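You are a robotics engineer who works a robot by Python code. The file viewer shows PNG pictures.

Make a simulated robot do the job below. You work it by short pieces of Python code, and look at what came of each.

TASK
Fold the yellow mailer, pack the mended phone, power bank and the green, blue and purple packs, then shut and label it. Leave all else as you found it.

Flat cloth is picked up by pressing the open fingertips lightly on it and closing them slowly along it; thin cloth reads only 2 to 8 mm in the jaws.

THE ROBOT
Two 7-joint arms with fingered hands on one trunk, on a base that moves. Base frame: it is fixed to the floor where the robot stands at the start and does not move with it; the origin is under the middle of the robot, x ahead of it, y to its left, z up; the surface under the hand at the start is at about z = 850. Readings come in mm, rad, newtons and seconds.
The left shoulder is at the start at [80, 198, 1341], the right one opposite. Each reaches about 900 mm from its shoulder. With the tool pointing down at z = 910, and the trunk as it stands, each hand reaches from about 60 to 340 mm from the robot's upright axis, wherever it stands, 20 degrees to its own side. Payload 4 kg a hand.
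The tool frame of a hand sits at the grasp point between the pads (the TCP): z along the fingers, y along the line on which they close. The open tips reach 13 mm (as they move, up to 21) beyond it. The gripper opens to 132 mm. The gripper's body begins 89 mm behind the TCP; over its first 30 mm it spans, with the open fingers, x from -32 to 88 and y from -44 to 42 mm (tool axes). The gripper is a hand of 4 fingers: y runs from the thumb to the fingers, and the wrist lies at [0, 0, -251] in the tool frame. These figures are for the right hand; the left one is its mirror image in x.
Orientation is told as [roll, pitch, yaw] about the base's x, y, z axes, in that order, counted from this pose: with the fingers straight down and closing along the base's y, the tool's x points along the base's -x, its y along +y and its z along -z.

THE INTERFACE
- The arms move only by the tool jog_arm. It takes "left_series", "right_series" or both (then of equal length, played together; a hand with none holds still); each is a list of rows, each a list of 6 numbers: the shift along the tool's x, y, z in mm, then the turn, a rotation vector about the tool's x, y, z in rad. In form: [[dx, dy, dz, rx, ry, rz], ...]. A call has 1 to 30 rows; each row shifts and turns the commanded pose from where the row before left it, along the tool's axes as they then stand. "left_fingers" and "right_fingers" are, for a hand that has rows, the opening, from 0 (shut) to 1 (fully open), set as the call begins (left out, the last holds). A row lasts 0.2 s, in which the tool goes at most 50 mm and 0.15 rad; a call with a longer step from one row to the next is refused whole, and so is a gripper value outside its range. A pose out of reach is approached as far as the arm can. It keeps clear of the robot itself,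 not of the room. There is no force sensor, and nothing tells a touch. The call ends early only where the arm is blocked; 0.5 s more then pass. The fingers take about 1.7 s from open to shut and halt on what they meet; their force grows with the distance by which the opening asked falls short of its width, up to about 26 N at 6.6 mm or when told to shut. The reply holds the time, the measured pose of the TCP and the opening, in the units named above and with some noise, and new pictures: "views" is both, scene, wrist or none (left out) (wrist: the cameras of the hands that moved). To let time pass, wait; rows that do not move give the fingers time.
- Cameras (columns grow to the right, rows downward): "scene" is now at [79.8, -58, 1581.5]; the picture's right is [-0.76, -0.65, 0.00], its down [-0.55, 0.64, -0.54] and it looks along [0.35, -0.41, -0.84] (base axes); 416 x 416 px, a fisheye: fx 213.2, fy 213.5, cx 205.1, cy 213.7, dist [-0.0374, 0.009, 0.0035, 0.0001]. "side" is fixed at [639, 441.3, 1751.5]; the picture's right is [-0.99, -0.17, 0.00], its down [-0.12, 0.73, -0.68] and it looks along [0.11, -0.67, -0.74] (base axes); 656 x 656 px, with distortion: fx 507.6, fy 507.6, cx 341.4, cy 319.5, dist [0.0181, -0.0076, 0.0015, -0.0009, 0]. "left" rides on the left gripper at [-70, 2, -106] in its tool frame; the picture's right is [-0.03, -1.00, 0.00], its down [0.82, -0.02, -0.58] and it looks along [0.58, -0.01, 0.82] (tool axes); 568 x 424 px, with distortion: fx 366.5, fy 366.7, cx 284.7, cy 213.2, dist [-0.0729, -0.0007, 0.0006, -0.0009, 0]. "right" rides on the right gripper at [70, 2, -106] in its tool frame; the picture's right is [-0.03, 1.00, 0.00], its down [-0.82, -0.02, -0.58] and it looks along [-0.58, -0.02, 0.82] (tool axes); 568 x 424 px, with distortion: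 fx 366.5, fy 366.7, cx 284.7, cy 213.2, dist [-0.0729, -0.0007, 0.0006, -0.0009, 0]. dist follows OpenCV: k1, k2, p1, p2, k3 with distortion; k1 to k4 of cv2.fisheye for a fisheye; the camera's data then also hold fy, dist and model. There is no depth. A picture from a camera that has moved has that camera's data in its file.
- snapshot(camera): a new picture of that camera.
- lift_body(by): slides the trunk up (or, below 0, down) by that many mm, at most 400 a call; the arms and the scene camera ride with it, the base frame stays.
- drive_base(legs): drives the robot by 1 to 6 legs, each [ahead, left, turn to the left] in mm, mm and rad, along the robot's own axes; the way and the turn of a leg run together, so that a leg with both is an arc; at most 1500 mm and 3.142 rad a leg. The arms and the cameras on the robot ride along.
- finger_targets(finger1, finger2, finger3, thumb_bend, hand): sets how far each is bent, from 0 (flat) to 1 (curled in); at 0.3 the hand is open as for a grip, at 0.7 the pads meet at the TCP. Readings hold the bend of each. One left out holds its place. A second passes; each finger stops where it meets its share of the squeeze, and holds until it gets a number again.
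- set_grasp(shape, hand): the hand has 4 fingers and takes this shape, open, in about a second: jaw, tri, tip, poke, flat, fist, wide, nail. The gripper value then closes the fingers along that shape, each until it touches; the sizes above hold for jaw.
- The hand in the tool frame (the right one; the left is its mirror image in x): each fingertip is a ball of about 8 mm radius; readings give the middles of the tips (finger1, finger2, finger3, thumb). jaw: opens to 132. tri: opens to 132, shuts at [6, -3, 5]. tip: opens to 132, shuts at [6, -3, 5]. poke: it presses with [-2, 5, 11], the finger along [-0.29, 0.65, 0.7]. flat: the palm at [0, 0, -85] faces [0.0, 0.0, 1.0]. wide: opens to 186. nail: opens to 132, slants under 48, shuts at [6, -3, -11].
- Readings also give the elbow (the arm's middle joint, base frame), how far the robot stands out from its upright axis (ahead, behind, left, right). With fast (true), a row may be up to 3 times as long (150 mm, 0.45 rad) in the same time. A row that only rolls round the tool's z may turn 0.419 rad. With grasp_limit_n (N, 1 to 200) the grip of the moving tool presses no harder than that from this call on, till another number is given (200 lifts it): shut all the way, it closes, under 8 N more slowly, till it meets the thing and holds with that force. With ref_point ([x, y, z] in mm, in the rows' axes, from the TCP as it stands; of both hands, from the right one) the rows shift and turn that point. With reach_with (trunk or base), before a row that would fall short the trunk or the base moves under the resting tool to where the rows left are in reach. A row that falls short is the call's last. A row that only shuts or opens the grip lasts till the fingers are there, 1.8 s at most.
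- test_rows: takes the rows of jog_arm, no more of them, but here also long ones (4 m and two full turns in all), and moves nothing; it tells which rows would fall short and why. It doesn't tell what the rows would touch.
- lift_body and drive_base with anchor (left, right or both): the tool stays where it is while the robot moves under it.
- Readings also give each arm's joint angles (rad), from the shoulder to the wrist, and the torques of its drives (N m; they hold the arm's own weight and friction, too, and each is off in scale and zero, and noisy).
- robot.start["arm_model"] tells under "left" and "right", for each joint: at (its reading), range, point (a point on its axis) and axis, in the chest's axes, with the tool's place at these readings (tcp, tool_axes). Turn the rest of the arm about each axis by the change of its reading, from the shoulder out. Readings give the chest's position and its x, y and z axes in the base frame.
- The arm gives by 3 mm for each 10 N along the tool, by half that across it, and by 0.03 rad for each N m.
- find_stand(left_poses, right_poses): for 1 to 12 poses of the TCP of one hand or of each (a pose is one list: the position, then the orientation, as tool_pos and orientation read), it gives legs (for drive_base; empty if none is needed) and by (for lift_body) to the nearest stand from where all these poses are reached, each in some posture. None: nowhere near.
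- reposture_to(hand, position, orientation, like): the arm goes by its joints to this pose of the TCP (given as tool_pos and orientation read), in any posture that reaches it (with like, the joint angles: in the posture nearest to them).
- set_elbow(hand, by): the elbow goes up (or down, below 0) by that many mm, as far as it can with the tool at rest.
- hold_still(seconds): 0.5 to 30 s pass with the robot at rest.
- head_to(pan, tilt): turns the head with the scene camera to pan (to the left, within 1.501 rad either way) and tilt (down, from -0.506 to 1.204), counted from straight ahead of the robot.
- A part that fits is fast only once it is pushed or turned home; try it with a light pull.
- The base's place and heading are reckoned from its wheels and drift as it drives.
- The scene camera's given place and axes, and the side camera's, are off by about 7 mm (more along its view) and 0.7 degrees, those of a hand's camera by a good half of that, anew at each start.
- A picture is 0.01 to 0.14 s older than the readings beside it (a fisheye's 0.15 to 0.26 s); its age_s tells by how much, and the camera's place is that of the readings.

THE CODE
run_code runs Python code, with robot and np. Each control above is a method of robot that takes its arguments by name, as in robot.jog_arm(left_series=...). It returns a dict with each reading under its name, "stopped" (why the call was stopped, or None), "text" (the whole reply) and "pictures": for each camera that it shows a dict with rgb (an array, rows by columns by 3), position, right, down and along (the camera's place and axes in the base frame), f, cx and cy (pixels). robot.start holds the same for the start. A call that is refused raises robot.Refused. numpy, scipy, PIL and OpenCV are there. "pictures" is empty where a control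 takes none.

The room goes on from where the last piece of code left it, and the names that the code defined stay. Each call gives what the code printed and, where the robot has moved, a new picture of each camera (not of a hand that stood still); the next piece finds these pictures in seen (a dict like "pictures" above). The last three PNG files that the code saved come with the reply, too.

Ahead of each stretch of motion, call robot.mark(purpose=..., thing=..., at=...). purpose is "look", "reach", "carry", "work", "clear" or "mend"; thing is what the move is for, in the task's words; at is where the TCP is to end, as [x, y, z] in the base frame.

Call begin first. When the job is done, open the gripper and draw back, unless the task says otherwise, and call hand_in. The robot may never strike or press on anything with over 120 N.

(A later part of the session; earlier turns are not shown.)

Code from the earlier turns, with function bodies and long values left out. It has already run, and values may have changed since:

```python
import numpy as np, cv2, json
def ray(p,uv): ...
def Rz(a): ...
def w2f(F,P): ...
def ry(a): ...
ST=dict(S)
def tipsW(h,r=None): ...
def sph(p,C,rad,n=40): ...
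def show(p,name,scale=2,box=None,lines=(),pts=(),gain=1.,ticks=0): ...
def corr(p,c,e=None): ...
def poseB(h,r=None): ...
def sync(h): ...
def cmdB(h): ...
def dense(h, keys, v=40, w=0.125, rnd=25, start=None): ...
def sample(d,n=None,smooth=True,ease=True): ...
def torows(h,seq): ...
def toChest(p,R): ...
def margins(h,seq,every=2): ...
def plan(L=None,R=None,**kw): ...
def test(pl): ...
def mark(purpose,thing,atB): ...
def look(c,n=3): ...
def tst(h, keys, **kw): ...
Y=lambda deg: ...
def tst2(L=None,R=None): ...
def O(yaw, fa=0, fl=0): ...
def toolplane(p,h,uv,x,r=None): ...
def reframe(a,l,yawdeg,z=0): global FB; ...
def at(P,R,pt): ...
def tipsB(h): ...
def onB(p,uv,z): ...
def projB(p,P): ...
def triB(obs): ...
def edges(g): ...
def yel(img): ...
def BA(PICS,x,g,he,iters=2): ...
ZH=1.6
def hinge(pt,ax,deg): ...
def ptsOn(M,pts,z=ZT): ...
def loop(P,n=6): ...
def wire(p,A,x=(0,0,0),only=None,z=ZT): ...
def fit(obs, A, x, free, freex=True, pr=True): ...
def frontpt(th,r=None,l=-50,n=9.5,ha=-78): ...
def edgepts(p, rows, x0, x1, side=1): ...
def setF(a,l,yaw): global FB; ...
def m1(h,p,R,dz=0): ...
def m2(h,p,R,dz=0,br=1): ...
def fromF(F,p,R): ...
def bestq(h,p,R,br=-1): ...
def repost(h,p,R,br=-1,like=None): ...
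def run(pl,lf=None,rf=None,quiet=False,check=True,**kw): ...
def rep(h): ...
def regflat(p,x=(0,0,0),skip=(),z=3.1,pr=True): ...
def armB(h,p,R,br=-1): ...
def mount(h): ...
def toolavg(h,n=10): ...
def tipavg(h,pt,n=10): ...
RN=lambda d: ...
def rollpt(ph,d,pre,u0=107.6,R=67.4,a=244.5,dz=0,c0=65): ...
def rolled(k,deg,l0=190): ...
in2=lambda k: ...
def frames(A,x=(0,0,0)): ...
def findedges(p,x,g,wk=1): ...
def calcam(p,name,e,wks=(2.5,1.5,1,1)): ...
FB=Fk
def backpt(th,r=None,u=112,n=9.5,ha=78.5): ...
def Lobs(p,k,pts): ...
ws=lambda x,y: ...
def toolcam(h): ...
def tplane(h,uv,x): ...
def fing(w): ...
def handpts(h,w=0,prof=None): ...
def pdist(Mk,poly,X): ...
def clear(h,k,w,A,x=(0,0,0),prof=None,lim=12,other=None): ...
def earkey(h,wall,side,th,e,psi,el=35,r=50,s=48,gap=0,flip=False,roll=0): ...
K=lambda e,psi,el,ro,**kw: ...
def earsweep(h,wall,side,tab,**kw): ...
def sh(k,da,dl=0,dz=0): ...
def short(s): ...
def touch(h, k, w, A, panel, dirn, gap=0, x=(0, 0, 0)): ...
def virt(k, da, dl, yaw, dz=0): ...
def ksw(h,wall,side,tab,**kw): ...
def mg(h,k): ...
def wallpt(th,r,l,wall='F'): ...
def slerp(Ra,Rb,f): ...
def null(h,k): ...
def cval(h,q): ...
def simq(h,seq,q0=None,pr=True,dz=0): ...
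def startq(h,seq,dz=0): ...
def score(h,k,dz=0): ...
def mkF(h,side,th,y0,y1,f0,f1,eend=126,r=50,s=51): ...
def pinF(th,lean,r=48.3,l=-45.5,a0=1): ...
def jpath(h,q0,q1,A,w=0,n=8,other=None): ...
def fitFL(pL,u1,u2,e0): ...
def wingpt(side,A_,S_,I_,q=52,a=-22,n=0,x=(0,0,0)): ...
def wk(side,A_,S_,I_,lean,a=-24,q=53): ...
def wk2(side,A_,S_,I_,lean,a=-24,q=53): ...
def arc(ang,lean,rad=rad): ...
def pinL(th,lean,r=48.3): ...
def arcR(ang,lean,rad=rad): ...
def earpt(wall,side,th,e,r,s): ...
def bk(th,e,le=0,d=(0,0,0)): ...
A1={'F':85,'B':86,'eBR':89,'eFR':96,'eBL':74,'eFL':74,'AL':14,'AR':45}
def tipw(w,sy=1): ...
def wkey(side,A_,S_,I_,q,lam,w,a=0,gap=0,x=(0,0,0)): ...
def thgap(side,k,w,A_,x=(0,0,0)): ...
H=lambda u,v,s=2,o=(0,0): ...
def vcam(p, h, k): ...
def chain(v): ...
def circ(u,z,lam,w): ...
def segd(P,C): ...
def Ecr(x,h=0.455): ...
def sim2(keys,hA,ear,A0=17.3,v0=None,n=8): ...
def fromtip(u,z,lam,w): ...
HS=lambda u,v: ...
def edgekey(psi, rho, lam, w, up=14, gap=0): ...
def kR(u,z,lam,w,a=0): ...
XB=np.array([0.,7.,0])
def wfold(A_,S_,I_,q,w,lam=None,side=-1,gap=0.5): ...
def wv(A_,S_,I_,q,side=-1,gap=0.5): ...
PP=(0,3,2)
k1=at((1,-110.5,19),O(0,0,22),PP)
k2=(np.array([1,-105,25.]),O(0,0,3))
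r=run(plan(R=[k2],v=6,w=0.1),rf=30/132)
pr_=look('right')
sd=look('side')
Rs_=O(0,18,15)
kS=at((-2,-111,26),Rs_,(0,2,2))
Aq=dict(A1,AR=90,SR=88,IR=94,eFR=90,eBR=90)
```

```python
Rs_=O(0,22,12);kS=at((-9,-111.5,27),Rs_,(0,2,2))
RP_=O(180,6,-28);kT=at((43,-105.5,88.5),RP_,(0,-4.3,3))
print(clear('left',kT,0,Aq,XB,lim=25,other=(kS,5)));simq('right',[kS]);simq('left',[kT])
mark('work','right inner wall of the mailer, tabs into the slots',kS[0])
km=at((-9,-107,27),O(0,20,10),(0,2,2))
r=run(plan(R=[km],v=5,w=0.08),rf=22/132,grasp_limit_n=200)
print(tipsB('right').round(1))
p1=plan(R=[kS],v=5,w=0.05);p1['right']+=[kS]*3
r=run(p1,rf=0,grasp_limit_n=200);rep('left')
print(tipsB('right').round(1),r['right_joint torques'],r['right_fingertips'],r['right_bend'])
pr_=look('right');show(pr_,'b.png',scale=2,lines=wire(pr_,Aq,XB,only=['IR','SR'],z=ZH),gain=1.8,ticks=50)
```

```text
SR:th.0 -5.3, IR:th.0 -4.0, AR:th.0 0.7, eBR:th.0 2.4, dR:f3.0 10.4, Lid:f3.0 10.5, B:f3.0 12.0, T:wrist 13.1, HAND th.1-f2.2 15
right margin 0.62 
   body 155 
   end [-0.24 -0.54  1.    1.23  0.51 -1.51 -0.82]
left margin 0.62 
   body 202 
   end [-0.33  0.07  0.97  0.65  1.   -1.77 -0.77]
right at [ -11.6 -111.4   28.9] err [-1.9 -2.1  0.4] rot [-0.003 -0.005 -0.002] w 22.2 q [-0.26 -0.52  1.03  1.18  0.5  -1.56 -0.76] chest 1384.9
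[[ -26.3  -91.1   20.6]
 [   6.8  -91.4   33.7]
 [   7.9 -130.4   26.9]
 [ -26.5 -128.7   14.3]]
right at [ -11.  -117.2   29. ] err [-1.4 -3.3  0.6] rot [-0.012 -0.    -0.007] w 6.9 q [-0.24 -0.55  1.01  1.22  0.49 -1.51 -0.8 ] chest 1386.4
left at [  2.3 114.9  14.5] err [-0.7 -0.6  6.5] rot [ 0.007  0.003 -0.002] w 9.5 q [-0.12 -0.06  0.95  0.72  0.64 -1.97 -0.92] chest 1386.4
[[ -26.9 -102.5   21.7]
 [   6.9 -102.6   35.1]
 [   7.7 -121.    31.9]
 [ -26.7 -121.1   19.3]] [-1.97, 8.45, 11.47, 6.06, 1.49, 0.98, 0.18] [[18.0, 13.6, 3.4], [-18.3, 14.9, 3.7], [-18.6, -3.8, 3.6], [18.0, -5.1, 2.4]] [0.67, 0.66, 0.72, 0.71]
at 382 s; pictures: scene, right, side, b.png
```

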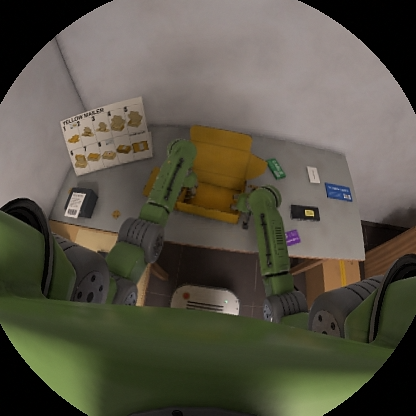

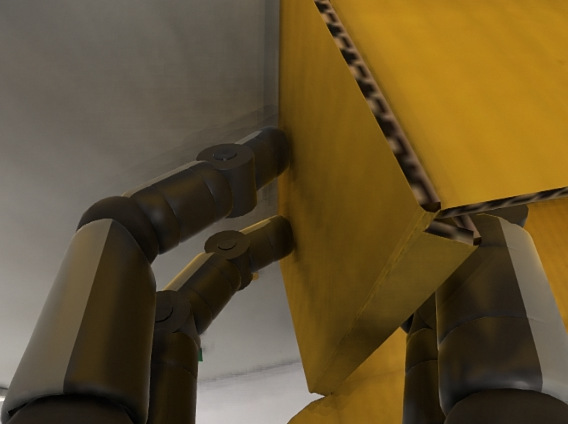

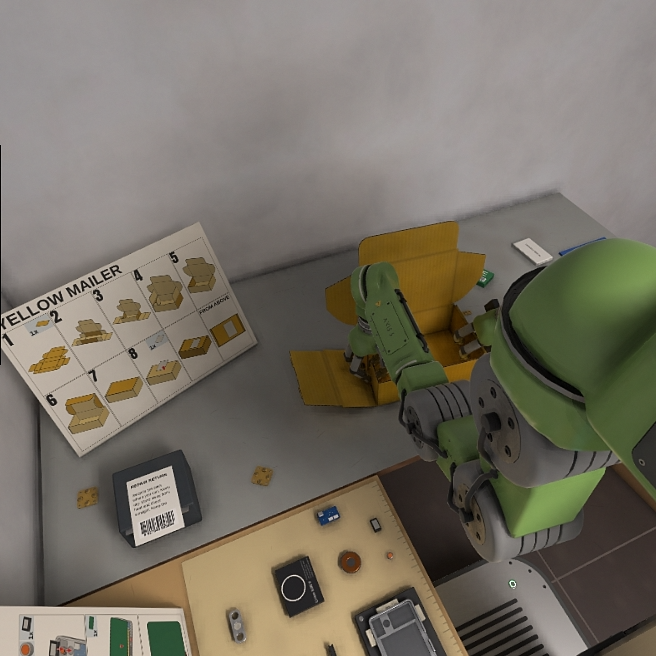

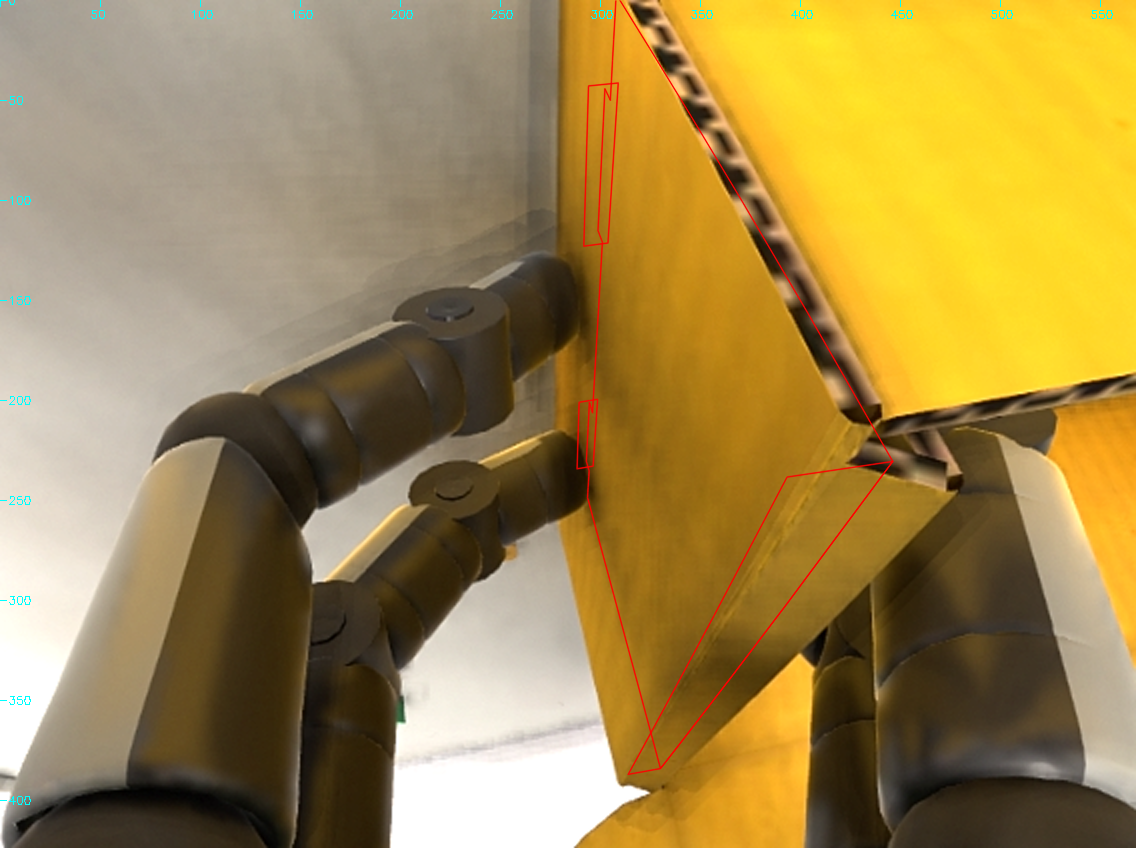

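```python
pr_=look('right',8);show(pr_,'b.png',scale=8,box=(390,160,520,270),gain=1.8,ticks=10)
def onA(p,uv,a):
    c=w2f(FB,p['position']);d=ray(p,uv)[0]@Rz(FB[1]);return c+d*(a-c[0])/d[0]
for uv in ((427,227),(473,239),(441,213),(568,192)): print(uv,onA(pr_,uv,-74.5).round(1),onA(pr_,uv,-78).round(1))
```

```text
(427, 227) [ -74.5 -107.6   78.8] [ -78.  -109.6   80.6]
(473, 239) [ -74.5 -101.9   81.9] [ -78.  -104.4   83.4]
(441, 213) [ -74.5 -104.6   77. ] [ -78.  -106.9   78.9]
(568, 192) [-74.5 -82.5  77.3] [-78.  -86.5  79.2]
at 382 s; pictures: b.png
```

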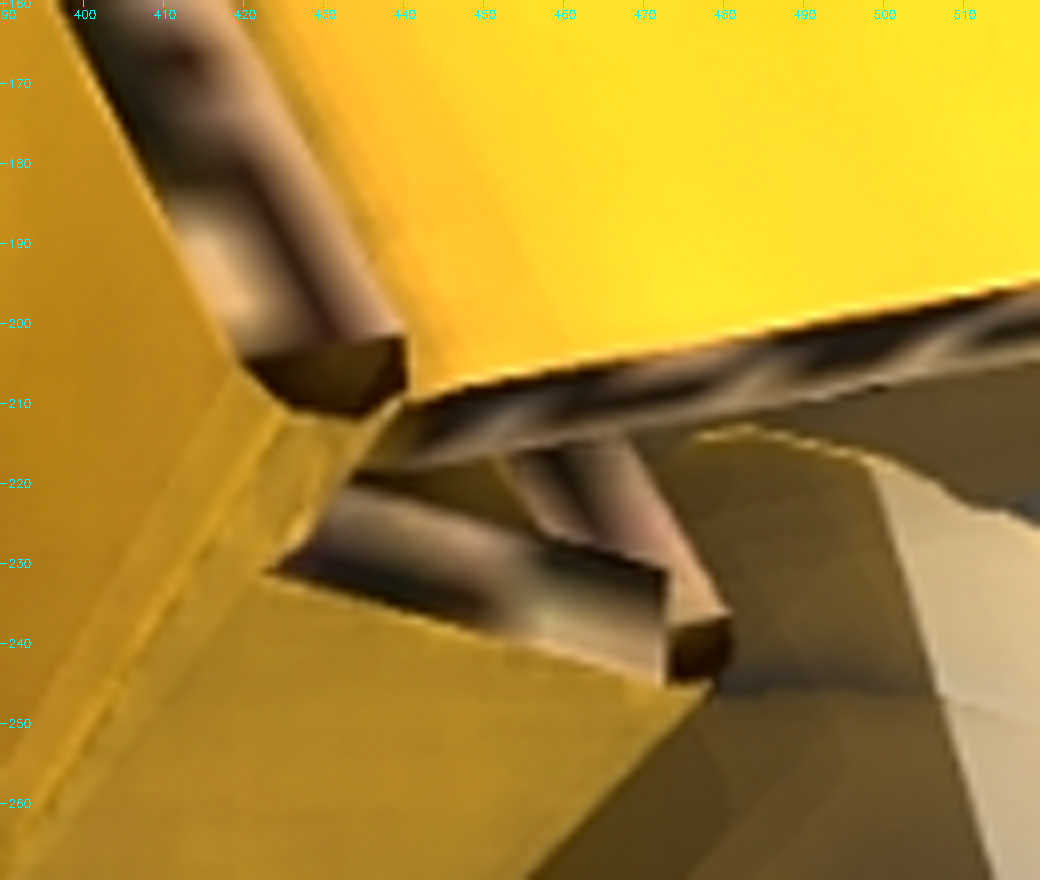

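```python
kS2=(kS[0]+[0,-6,-4],kS[1])
kL=cmdB('left');RP_=O(180,6,-28);kT=at((43,-104,89.5),RP_,(0,-4.3,3))
mark('reach','top of the right side wall',kT[0]+[0,0,14])
p1=plan(L=[(kL[0]+[0,1,12],kL[1],6),(kL[0]+[0,2,50],kL[1],25),((6,105,108),O(180,0,-2),30)])
n=len(p1['left']);kr=cmdB('right')
p1['right']=[(kr[0]+(kS2[0]-kr[0])*min(1,(i+1)/2),kr[1]) for i in range(n)]
p1['left']=[(kL[0]+[0,0,3],kL[1])]+p1['left'];p1['right']+=[kS2]
r=run(p1,lf=24/132)
print(tipsB('right').round(1),r['right_joint torques'])
p1=plan(L=[((25,20,128),O(180,3,-14)),(kT[0]+[0,25,26],RP_),(kT[0]+[0,0,12],RP_,12)],v=32)
for k in p1['left'][-5:]: print(k[0].round(0),clear('left',k,0,Aq,XB,lim=14,other=(kS2,5)))
r=run(p1,lf=0)
pl_=look('left');show(pl_,'c.png',scale=2,lines=wire(pl_,dict(Aq,SR=63,IR=119),XB,only=['IR','SR','B'],z=ZH),gain=1.8,ticks=50)
pr_=look('right',6);show(pr_,'b.png',scale=2,gain=1.8,ticks=50)
```

```text
left at [  4.4 105.5 109.8] err [-1.6  0.5  1.8] rot [ 0.004  0.002 -0.005] w 25.3 q [-0.12 -0.13  1.24  0.68  0.84 -2.26 -0.72] chest 1385.6
right at [ -10.7 -118.9   26.2] err [-1.   0.9  1.8] rot [-0.008 -0.    -0.007] w 6.9 q [-0.23 -0.56  1.01  1.23  0.5  -1.5  -0.82] chest 1385.6
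[[ -26.5 -104.2   19. ]
 [   7.3 -104.4   32.3]
 [   7.5 -121.9   29.4]
 [ -26.  -121.3   16. ]] [0.91, 5.27, 8.86, 4.29, 0.06, -0.05, 0.06]
[ 41. -63. 123.] Lid:f3.0 14.0, HAND f1.0-f2.2.25 35
[ 43. -84. 120.] Lid:f3.0 11.8, HAND th.0-f2.2.25 28
[ 43. -98. 115.] Lid:f3.0 11.6, dR:f2.0 12.3, HAND th.0-f2.2.25 24
[  43. -105.  109.] SR:th.0 10.2, Lid:f3.0 11.2, dR:f3.0 11.3, IR:th.0 11.5, HAND th.0.25-f2.2.25 22
[  43. -106.  106.] SR:th.0 7.7, IR:th.0 9.0, Lid:f3.0 11.1, dR:f3.0 11.1, AR:th.0 11.5, HAND th.0.5-f2.2.25 21
left at [  40.2 -106.4  106.2] err [-2.5  0.   0.1] rot [-0.001  0.002 -0.002] w 0.0 q [-0.33  0.03  1.05  0.63  1.01 -1.81 -0.75] chest 1385.6
at 387 s; pictures: scene, left, side, c.png, b.png
```

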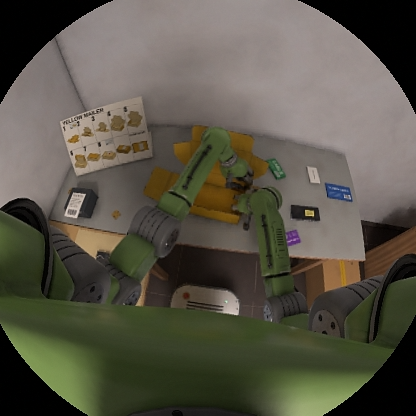

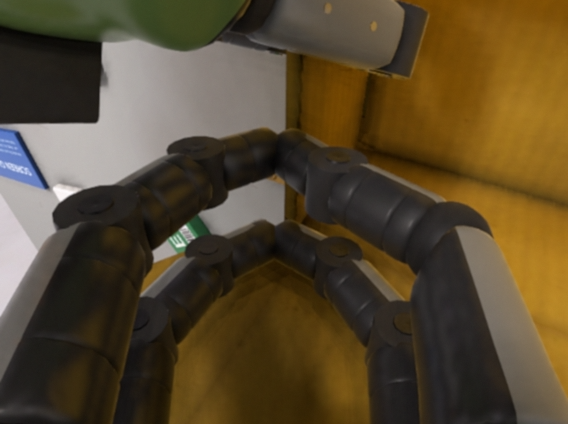

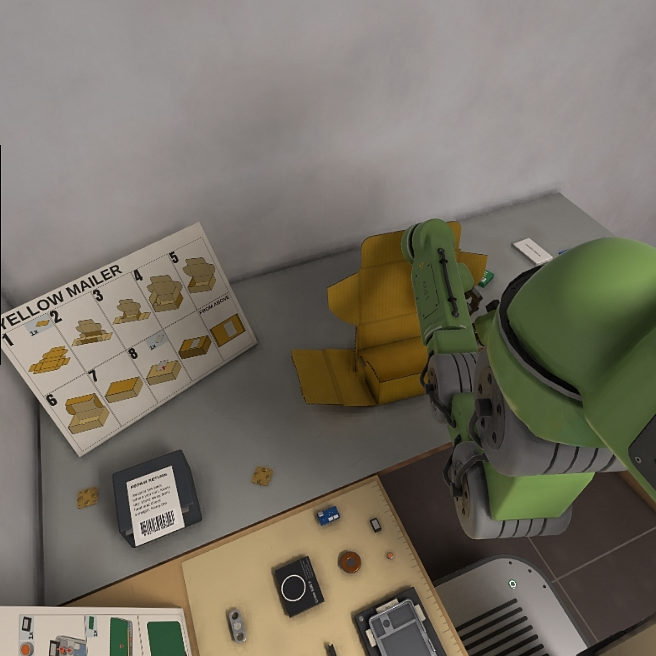

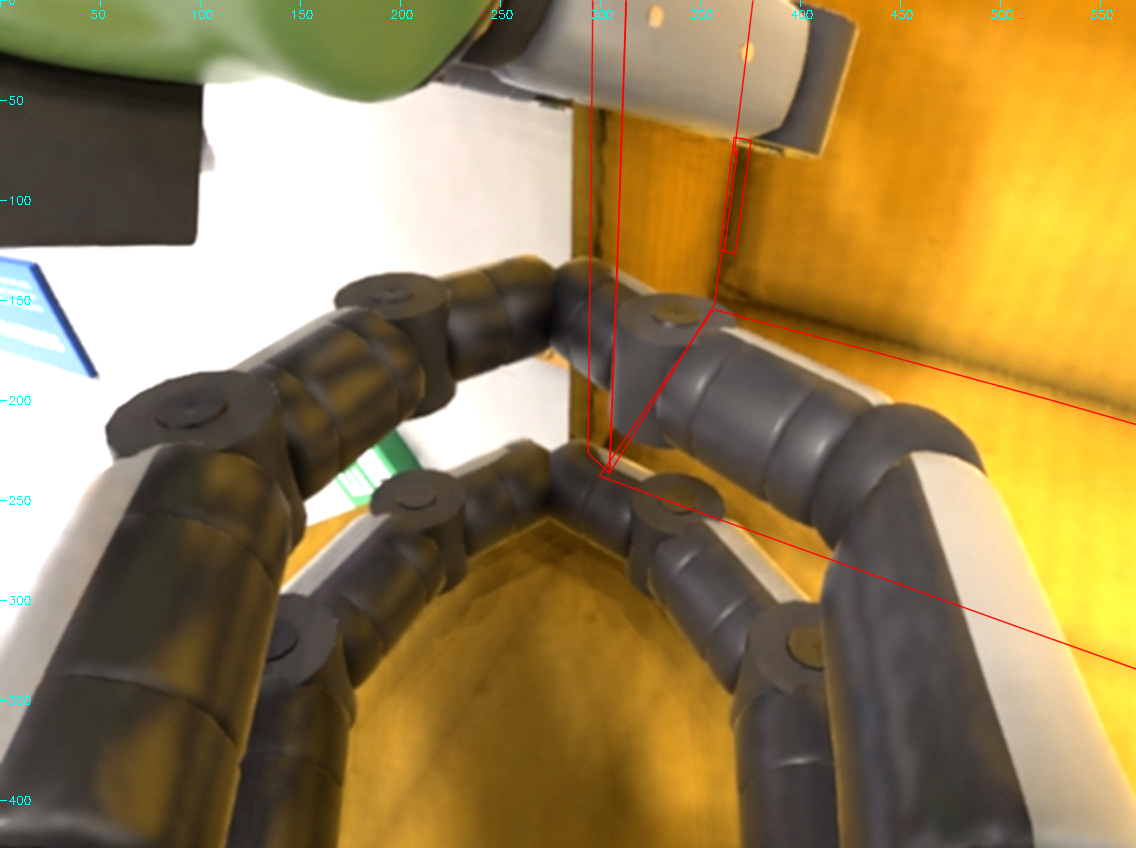

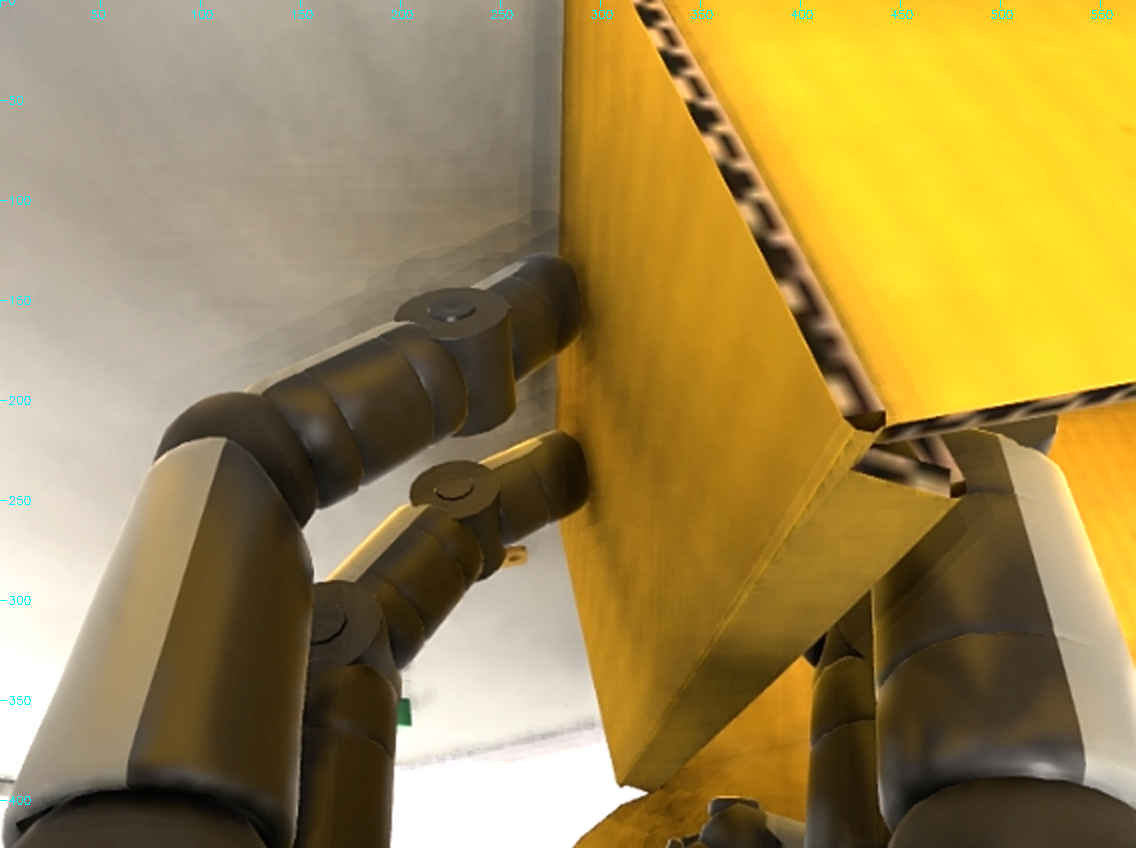

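```python
for uv in ((603,130),(598,250),(573,130),(570,420)): print(uv,onB(pl_,H(*uv),83).round(1),onB(pl_,H(*uv),80).round(1))
print(tipsB('left').round(1),ST['left_fingertips'])
def slant(p):
    pass
```

```text
(603, 130) [[   0.2 -108.4   83. ]] [[   1.3 -109.9   80. ]]
(598, 250) [[  21.1 -108.9   83. ]] [[  22.8 -110.4   80. ]]
(573, 130) [[   1.  -113.8   83. ]] [[   2.1 -115.4   80. ]]
(570, 420) [[  62.  -114.8   83. ]] [[  64.8 -116.5   80. ]]
[[  22.5 -112.2  102.9]
 [  58.1 -112.3  105.9]
 [  58.4 -105.   101.4]
 [  22.1 -105.6   98.5]] [[-18.0, 4.0, 4.0], [17.7, 4.7, 4.7], [17.8, -3.9, 5.2], [-18.7, -3.9, 4.8]]
at 387 s; pictures: none, as the robot has not moved
```

```python
RP_=O(180,3,-25);PT_=(0,-4,4.8)
kT=at((44.5,-108,93),RP_,PT_);kT2=at((44.5,-108,78),RP_,PT_)
mark('work','top of the right side wall, tabs into the slots',kT2[0]+[0,0,10])
p1=plan(L=[kT+(7,),kT2+(4,)]);n=len(p1['left'])
p1['right']=[(kS2[0]-[0,0,min(3,i*0.6)],kS2[1]) for i in range(n)]
r=run(p1)
print(tipsB('left').round(1),r['left_joint torques'],r['left_fingertips']);print(tipsB('right').round(1))
pr_=look('right',6);show(pr_,'b.png',scale=8,box=(390,160,520,270),gain=1.8,ticks=10)
pl_=look('left');show(pl_,'c.png',scale=2,gain=1.8,ticks=50)
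```

```text
left at [  43.8 -109.4   96.1] err [-0.4  0.2 12.1] rot [-0.004 -0.002 -0.004] w 0.0 q [-0.35  0.14  0.98  0.55  0.98 -1.82 -0.74] chest 1384.5
right at [  -9.6 -119.5   25.4] err [0.  0.3 4. ] rot [-0.008 -0.006 -0.006] w 7.2 q [-0.23 -0.55  1.    1.22  0.5  -1.49 -0.83] chest 1384.5
[[  26.  -116.7   94.4]
 [  61.8 -116.8   95.5]
 [  61.8 -108.4   91.9]
 [  26.1 -107.8   91.5]] [-2.38, 4.13, 5.69, 1.92, -0.95, -0.33, -0.07] [[-17.9, 6.2, 3.8], [17.9, 6.2, 4.5], [17.8, -2.9, 4.2], [-17.9, -3.1, 2.7]]
[[ -25.5 -104.8   18.1]
 [   8.2 -104.9   31.6]
 [   8.5 -124.3   28.8]
 [ -24.9 -122.    15.1]]
at 389 s; pictures: scene, left, side, b.png, c.png
```

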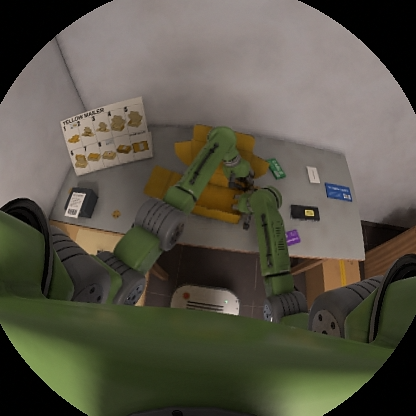

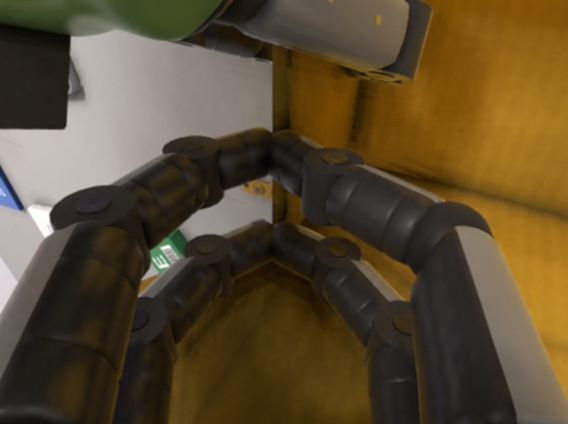

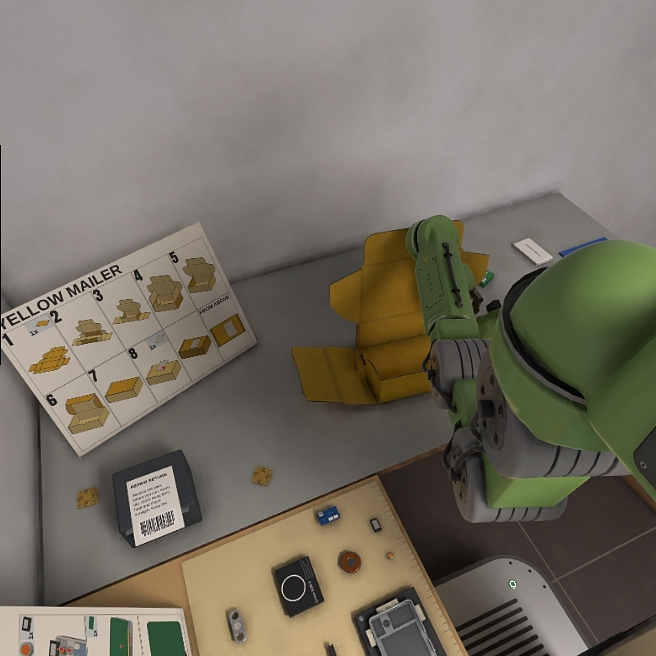

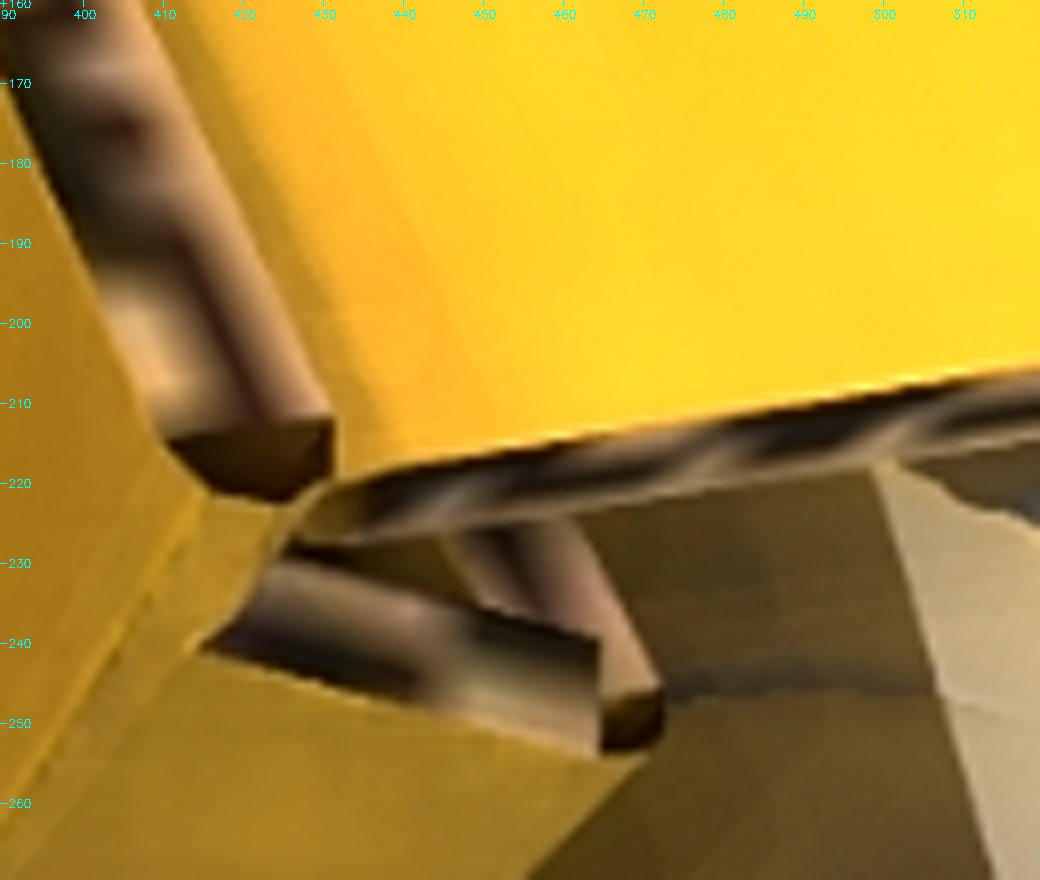

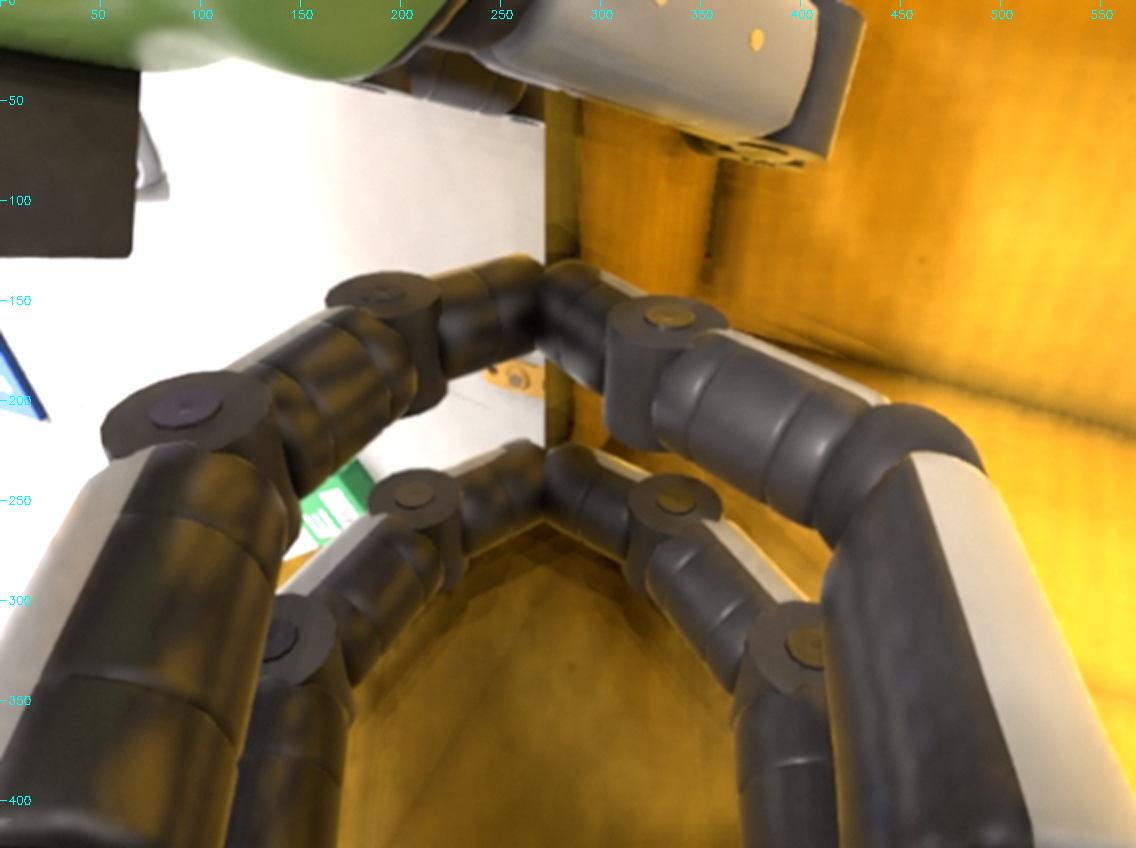

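```python
pl_=look('left',16);show(pl_,'c.png',scale=9,box=(300,70,410,180),gain=2.2,ticks=10)
for uv in ((358.5,82),(353,143)): print(onB(pl_,uv,3).round(1),onB(pl_,uv,6).round(1))
pS_=pl_
```

```text
[[  26.2 -110.6    3. ]] [[  25.2 -109.9    6. ]]
[[  59.3 -109.7    3. ]] [[  57.8 -109.     6. ]]
at 389 s; pictures: c.png
```

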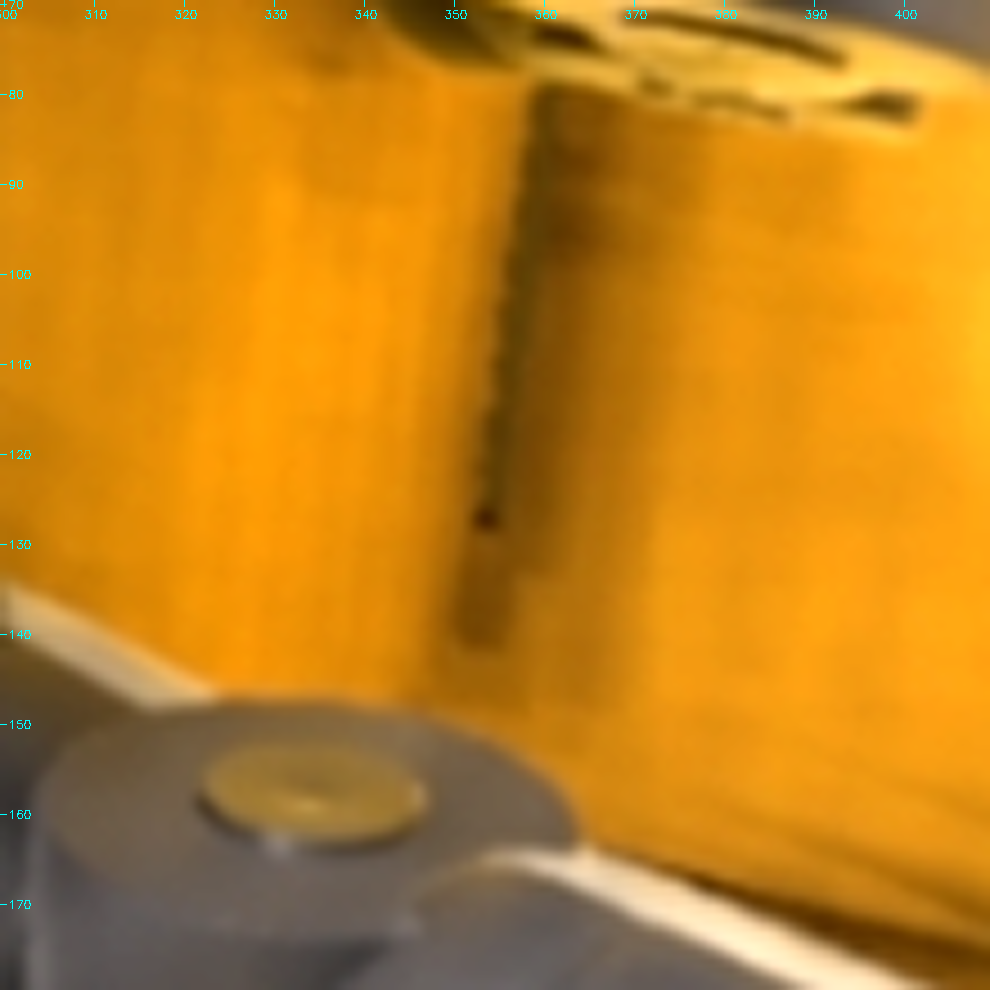

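```python
kr=cmdB('right')
p1=plan(R=[(kr[0]-[0,0,4],kr[1],1.5)])
r=run(p1,rf=0,grasp_limit_n=11);rep('left')
print(tipsB('left').round(1));print(tipsB('right').round(1),r['right_joint torques'])
pr_=look('right',6);show(pr_,'b.png',scale=6,box=(370,150,530,290),gain=1.8,ticks=10)
pl_=look('left',12);show(pl_,'c.png',scale=9,box=(300,70,410,180),gain=2.2,ticks=10)
```

```text
right at [  -9.9 -119.4   25.1] err [-0.2  0.4  7.7] rot [-0.006 -0.008 -0.007] w 7.5 q [-0.22 -0.55  1.    1.22  0.5  -1.48 -0.83] chest 1384.4
left at [  43.8 -109.4   95.6] err [-0.4  0.2 11.6] rot [-0.003 -0.004 -0.003] w 0.0 q [-0.35  0.14  0.98  0.55  0.98 -1.81 -0.74] chest 1384.4
[[  26.  -116.7   93.9]
 [  61.8 -116.7   95.1]
 [  61.9 -108.4   91.5]
 [  26.1 -107.8   90.9]]
[[ -26.1 -102.9   17.1]
 [   8.  -104.8   31.4]
 [   8.5 -124.    27.6]
 [ -24.7 -123.2   14.8]] [-0.29, 1.89, 4.36, 1.26, 0.58, -0.56, 0.07]
at 390 s; pictures: scene, side, b.png, c.png
```

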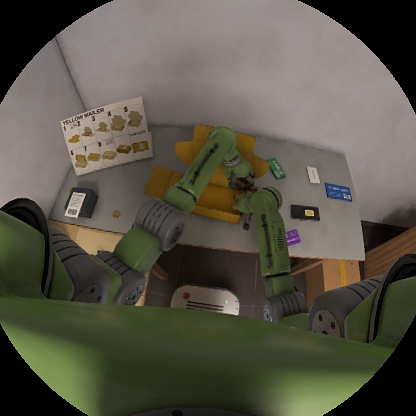

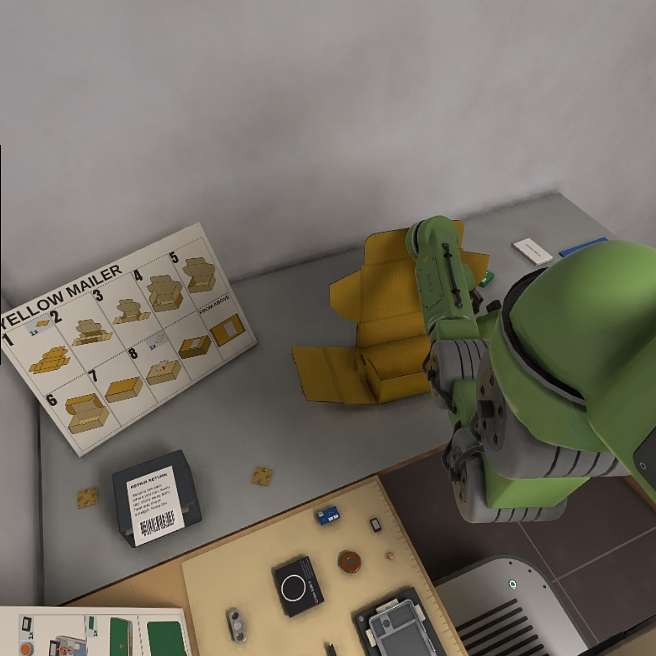

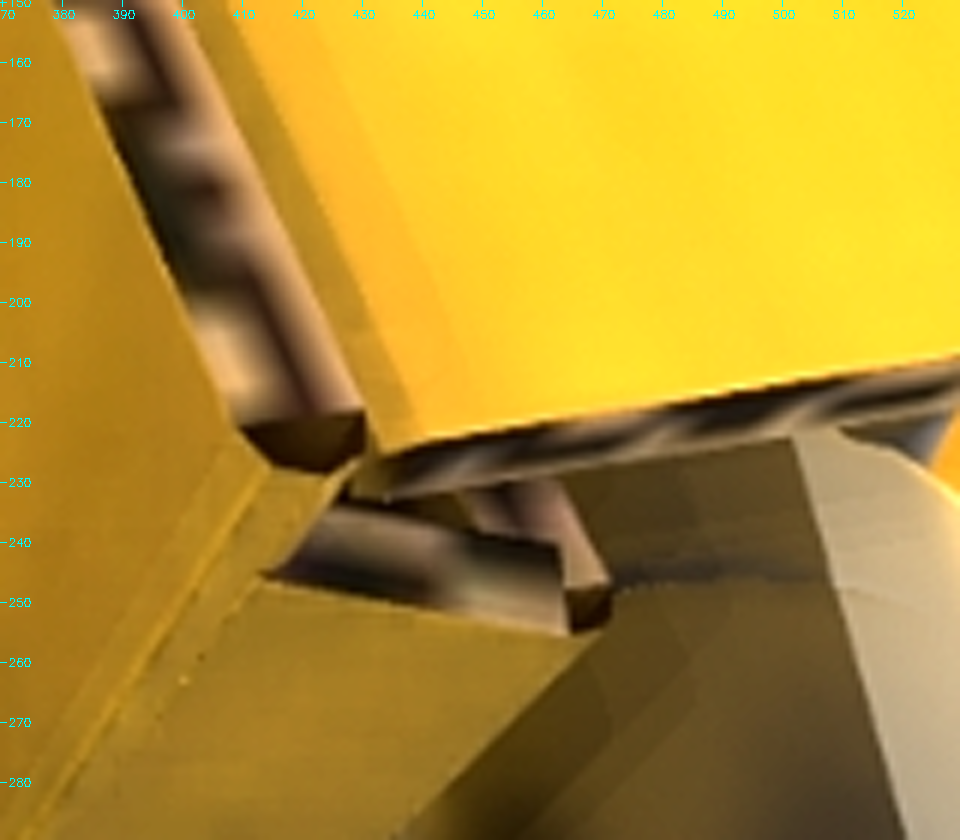

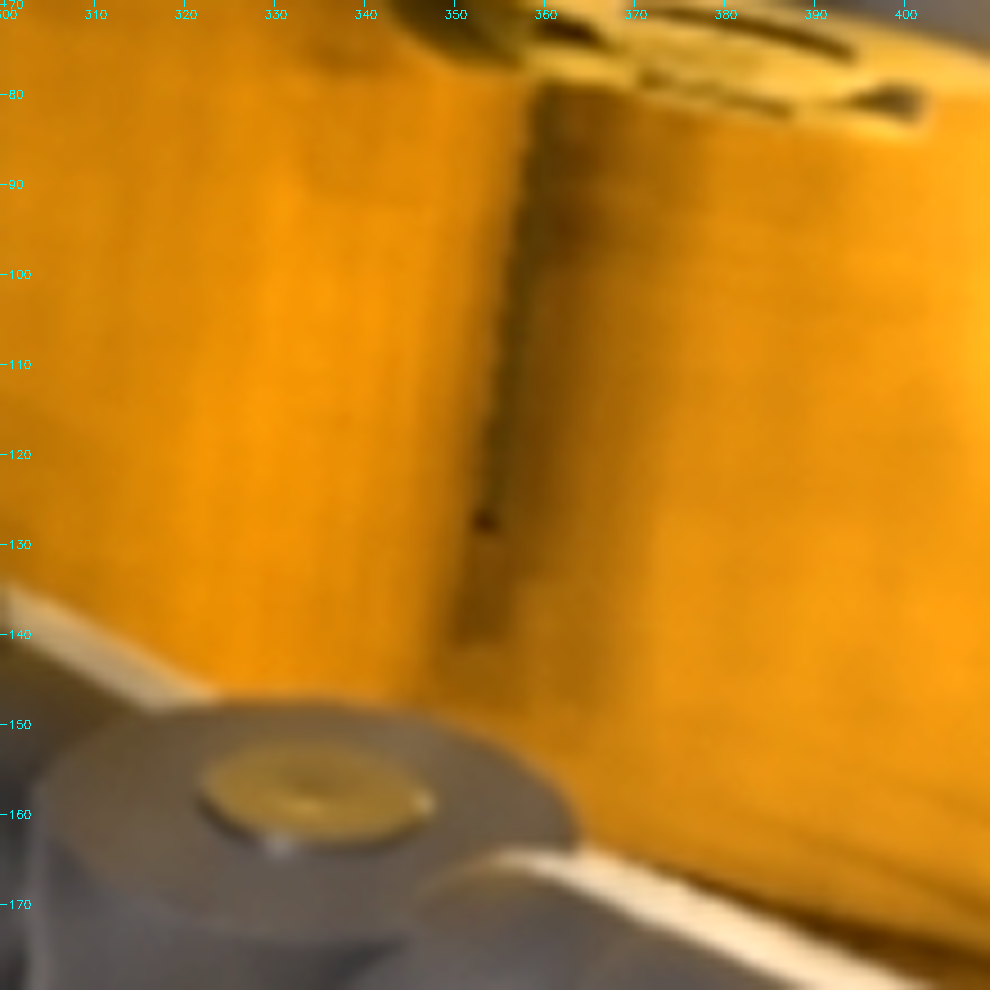

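```python
kl=cmdB('left')
r=run(plan(L=[(kl[0]-[0,0,7.5],kl[1],2)]));rep('right')
print(tipsB('left').round(1),r['left_joint torques']);print(tipsB('right').round(1),r['right_joint torques'])
pr_=look('right',6);show(pr_,'b.png',scale=6,box=(370,150,530,290),gain=1.8,ticks=10)
pl_=look('left',12);show(pl_,'c.png',scale=9,box=(300,70,410,180),gain=2.2,ticks=10)
```

```text
left at [  43.5 -110.2   91.7] err [-0.7 -0.6 15.2] rot [-0.007 -0.008 -0.003] w 0.0 q [-0.35  0.14  0.97  0.55  0.98 -1.8  -0.75] chest 1386.0
right at [ -10.6 -119.5   24.1] err [-0.9  0.3  6.7] rot [-0.005 -0.01  -0.006] w 7.1 q [-0.22 -0.55  1.    1.22  0.49 -1.48 -0.83] chest 1386.0
[[  25.6 -119.    89.2]
 [  61.6 -118.2   91.2]
 [  61.6 -110.6   89.1]
 [  25.9 -110.6   88.4]] [-1.46, 2.32, 1.89, 0.17, -1.88, -0.61, -0.18]
[[ -26.8 -103.    16.1]
 [   7.2 -104.9   30.5]
 [   7.8 -124.    26.7]
 [ -24.4 -122.    12.2]] [-0.81, 2.6, 4.41, 1.17, 0.94, -0.44, 0.06]
at 391 s; pictures: scene, side, b.png, c.png
```

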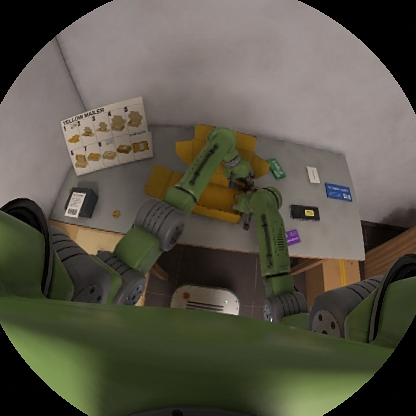

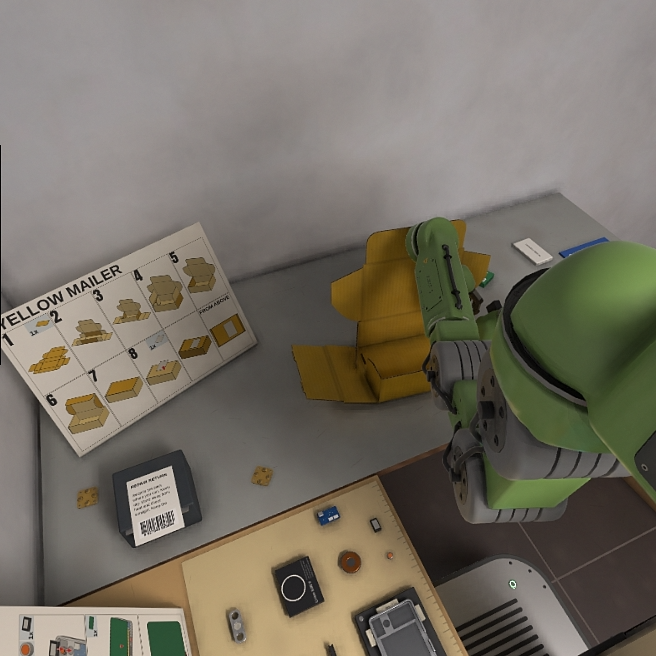

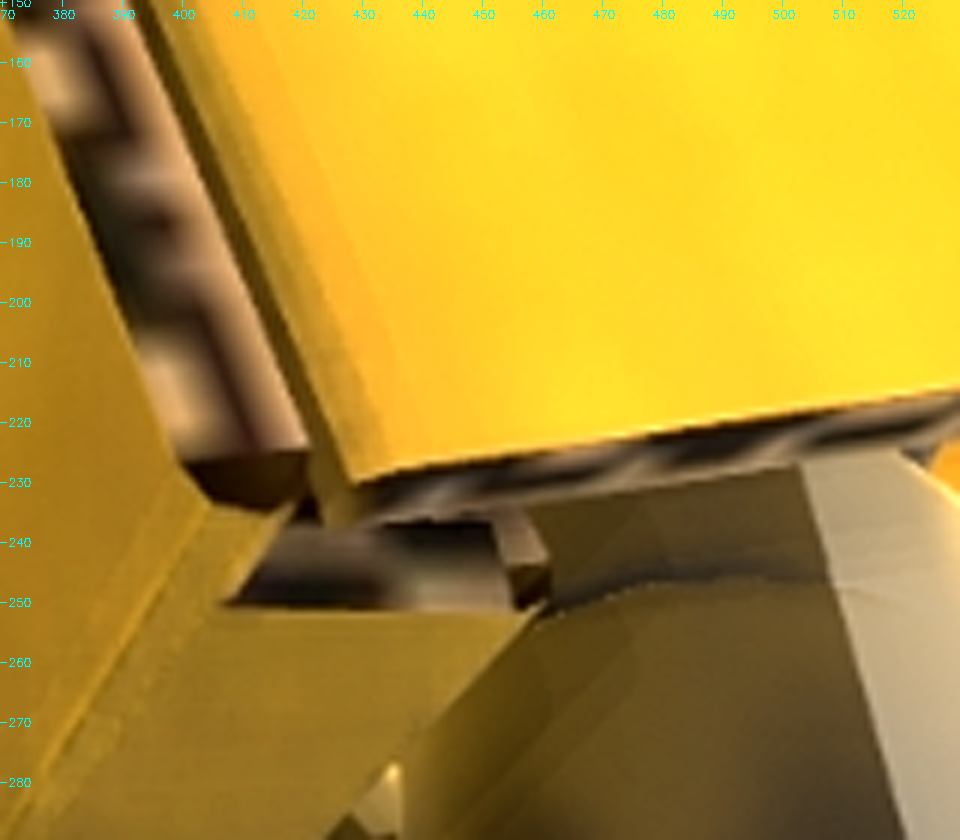

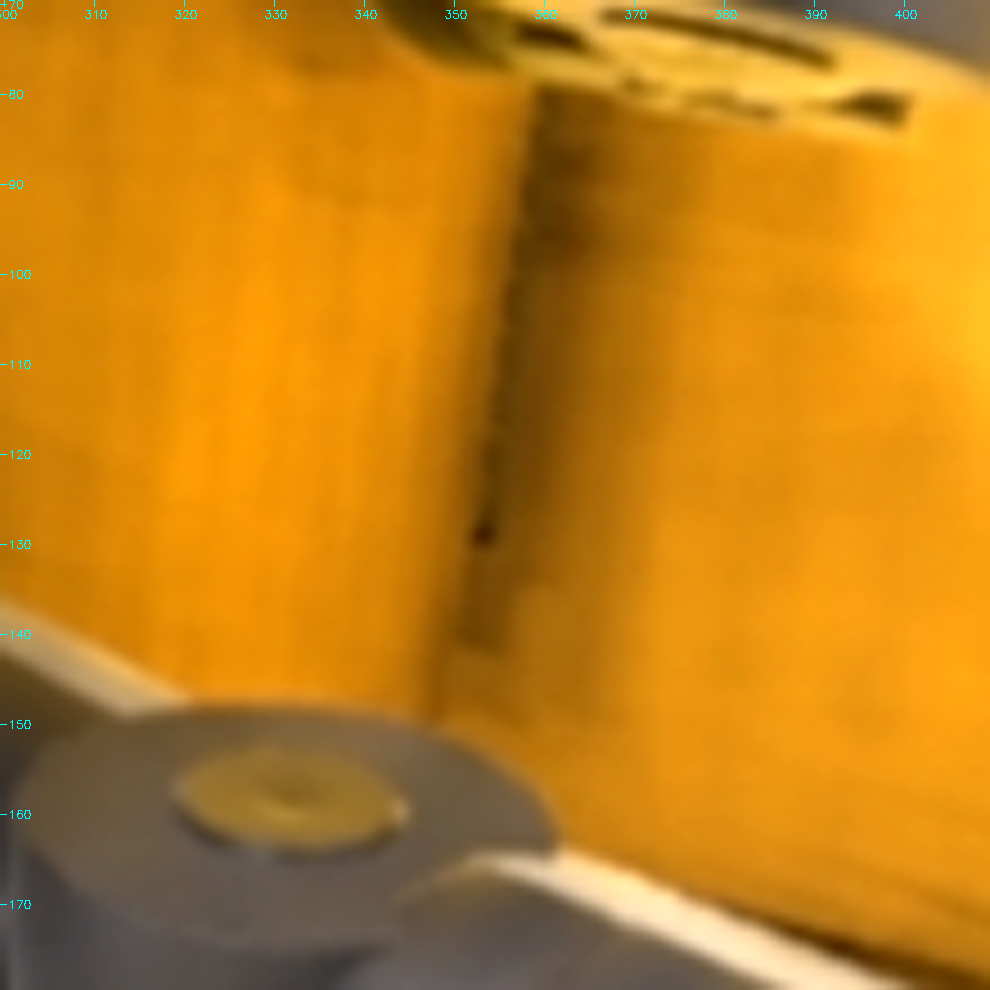

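```python
kl=cmdB('left')
r=run(plan(L=[(kl[0]+[0,2.5,-6],kl[1],2)]));rep('right')
print(tipsB('left').round(1),r['left_joint torques']);print(tipsB('right').round(1),r['right_joint torques'])
pr_=look('right',6);show(pr_,'b.png',scale=6,box=(370,150,530,290),gain=1.8,ticks=10)
pl_=look('left',12);show(pl_,'c.png',scale=2,gain=1.8,ticks=50)
```

```text
left at [  44.1 -106.    87.1] err [-0.1  1.1 16.6] rot [-0.013 -0.003 -0.004] w 0.0 q [-0.34  0.14  0.96  0.55  0.98 -1.79 -0.76] chest 1385.9
right at [ -10.6 -119.4   24. ] err [-0.9  0.4  6.6] rot [-0.005 -0.01  -0.005] w 7.2 q [-0.22 -0.55  1.    1.22  0.49 -1.48 -0.83] chest 1385.9
[[  25.6 -118.5   86.1]
 [  62.3 -118.9   86.5]
 [  62.4 -108.4   86.5]
 [  25.2 -107.8   86.9]] [-1.76, 1.23, 0.3, -0.58, -2.26, -0.93, -0.21]
[[ -26.8 -103.    16. ]
 [   7.3 -104.8   30.4]
 [   7.9 -123.9   26.6]
 [ -24.3 -121.9   12.1]] [-0.78, 1.98, 4.93, 1.4, 0.87, -0.45, 0.08]
at 393 s; pictures: scene, left, side, b.png, c.png
```

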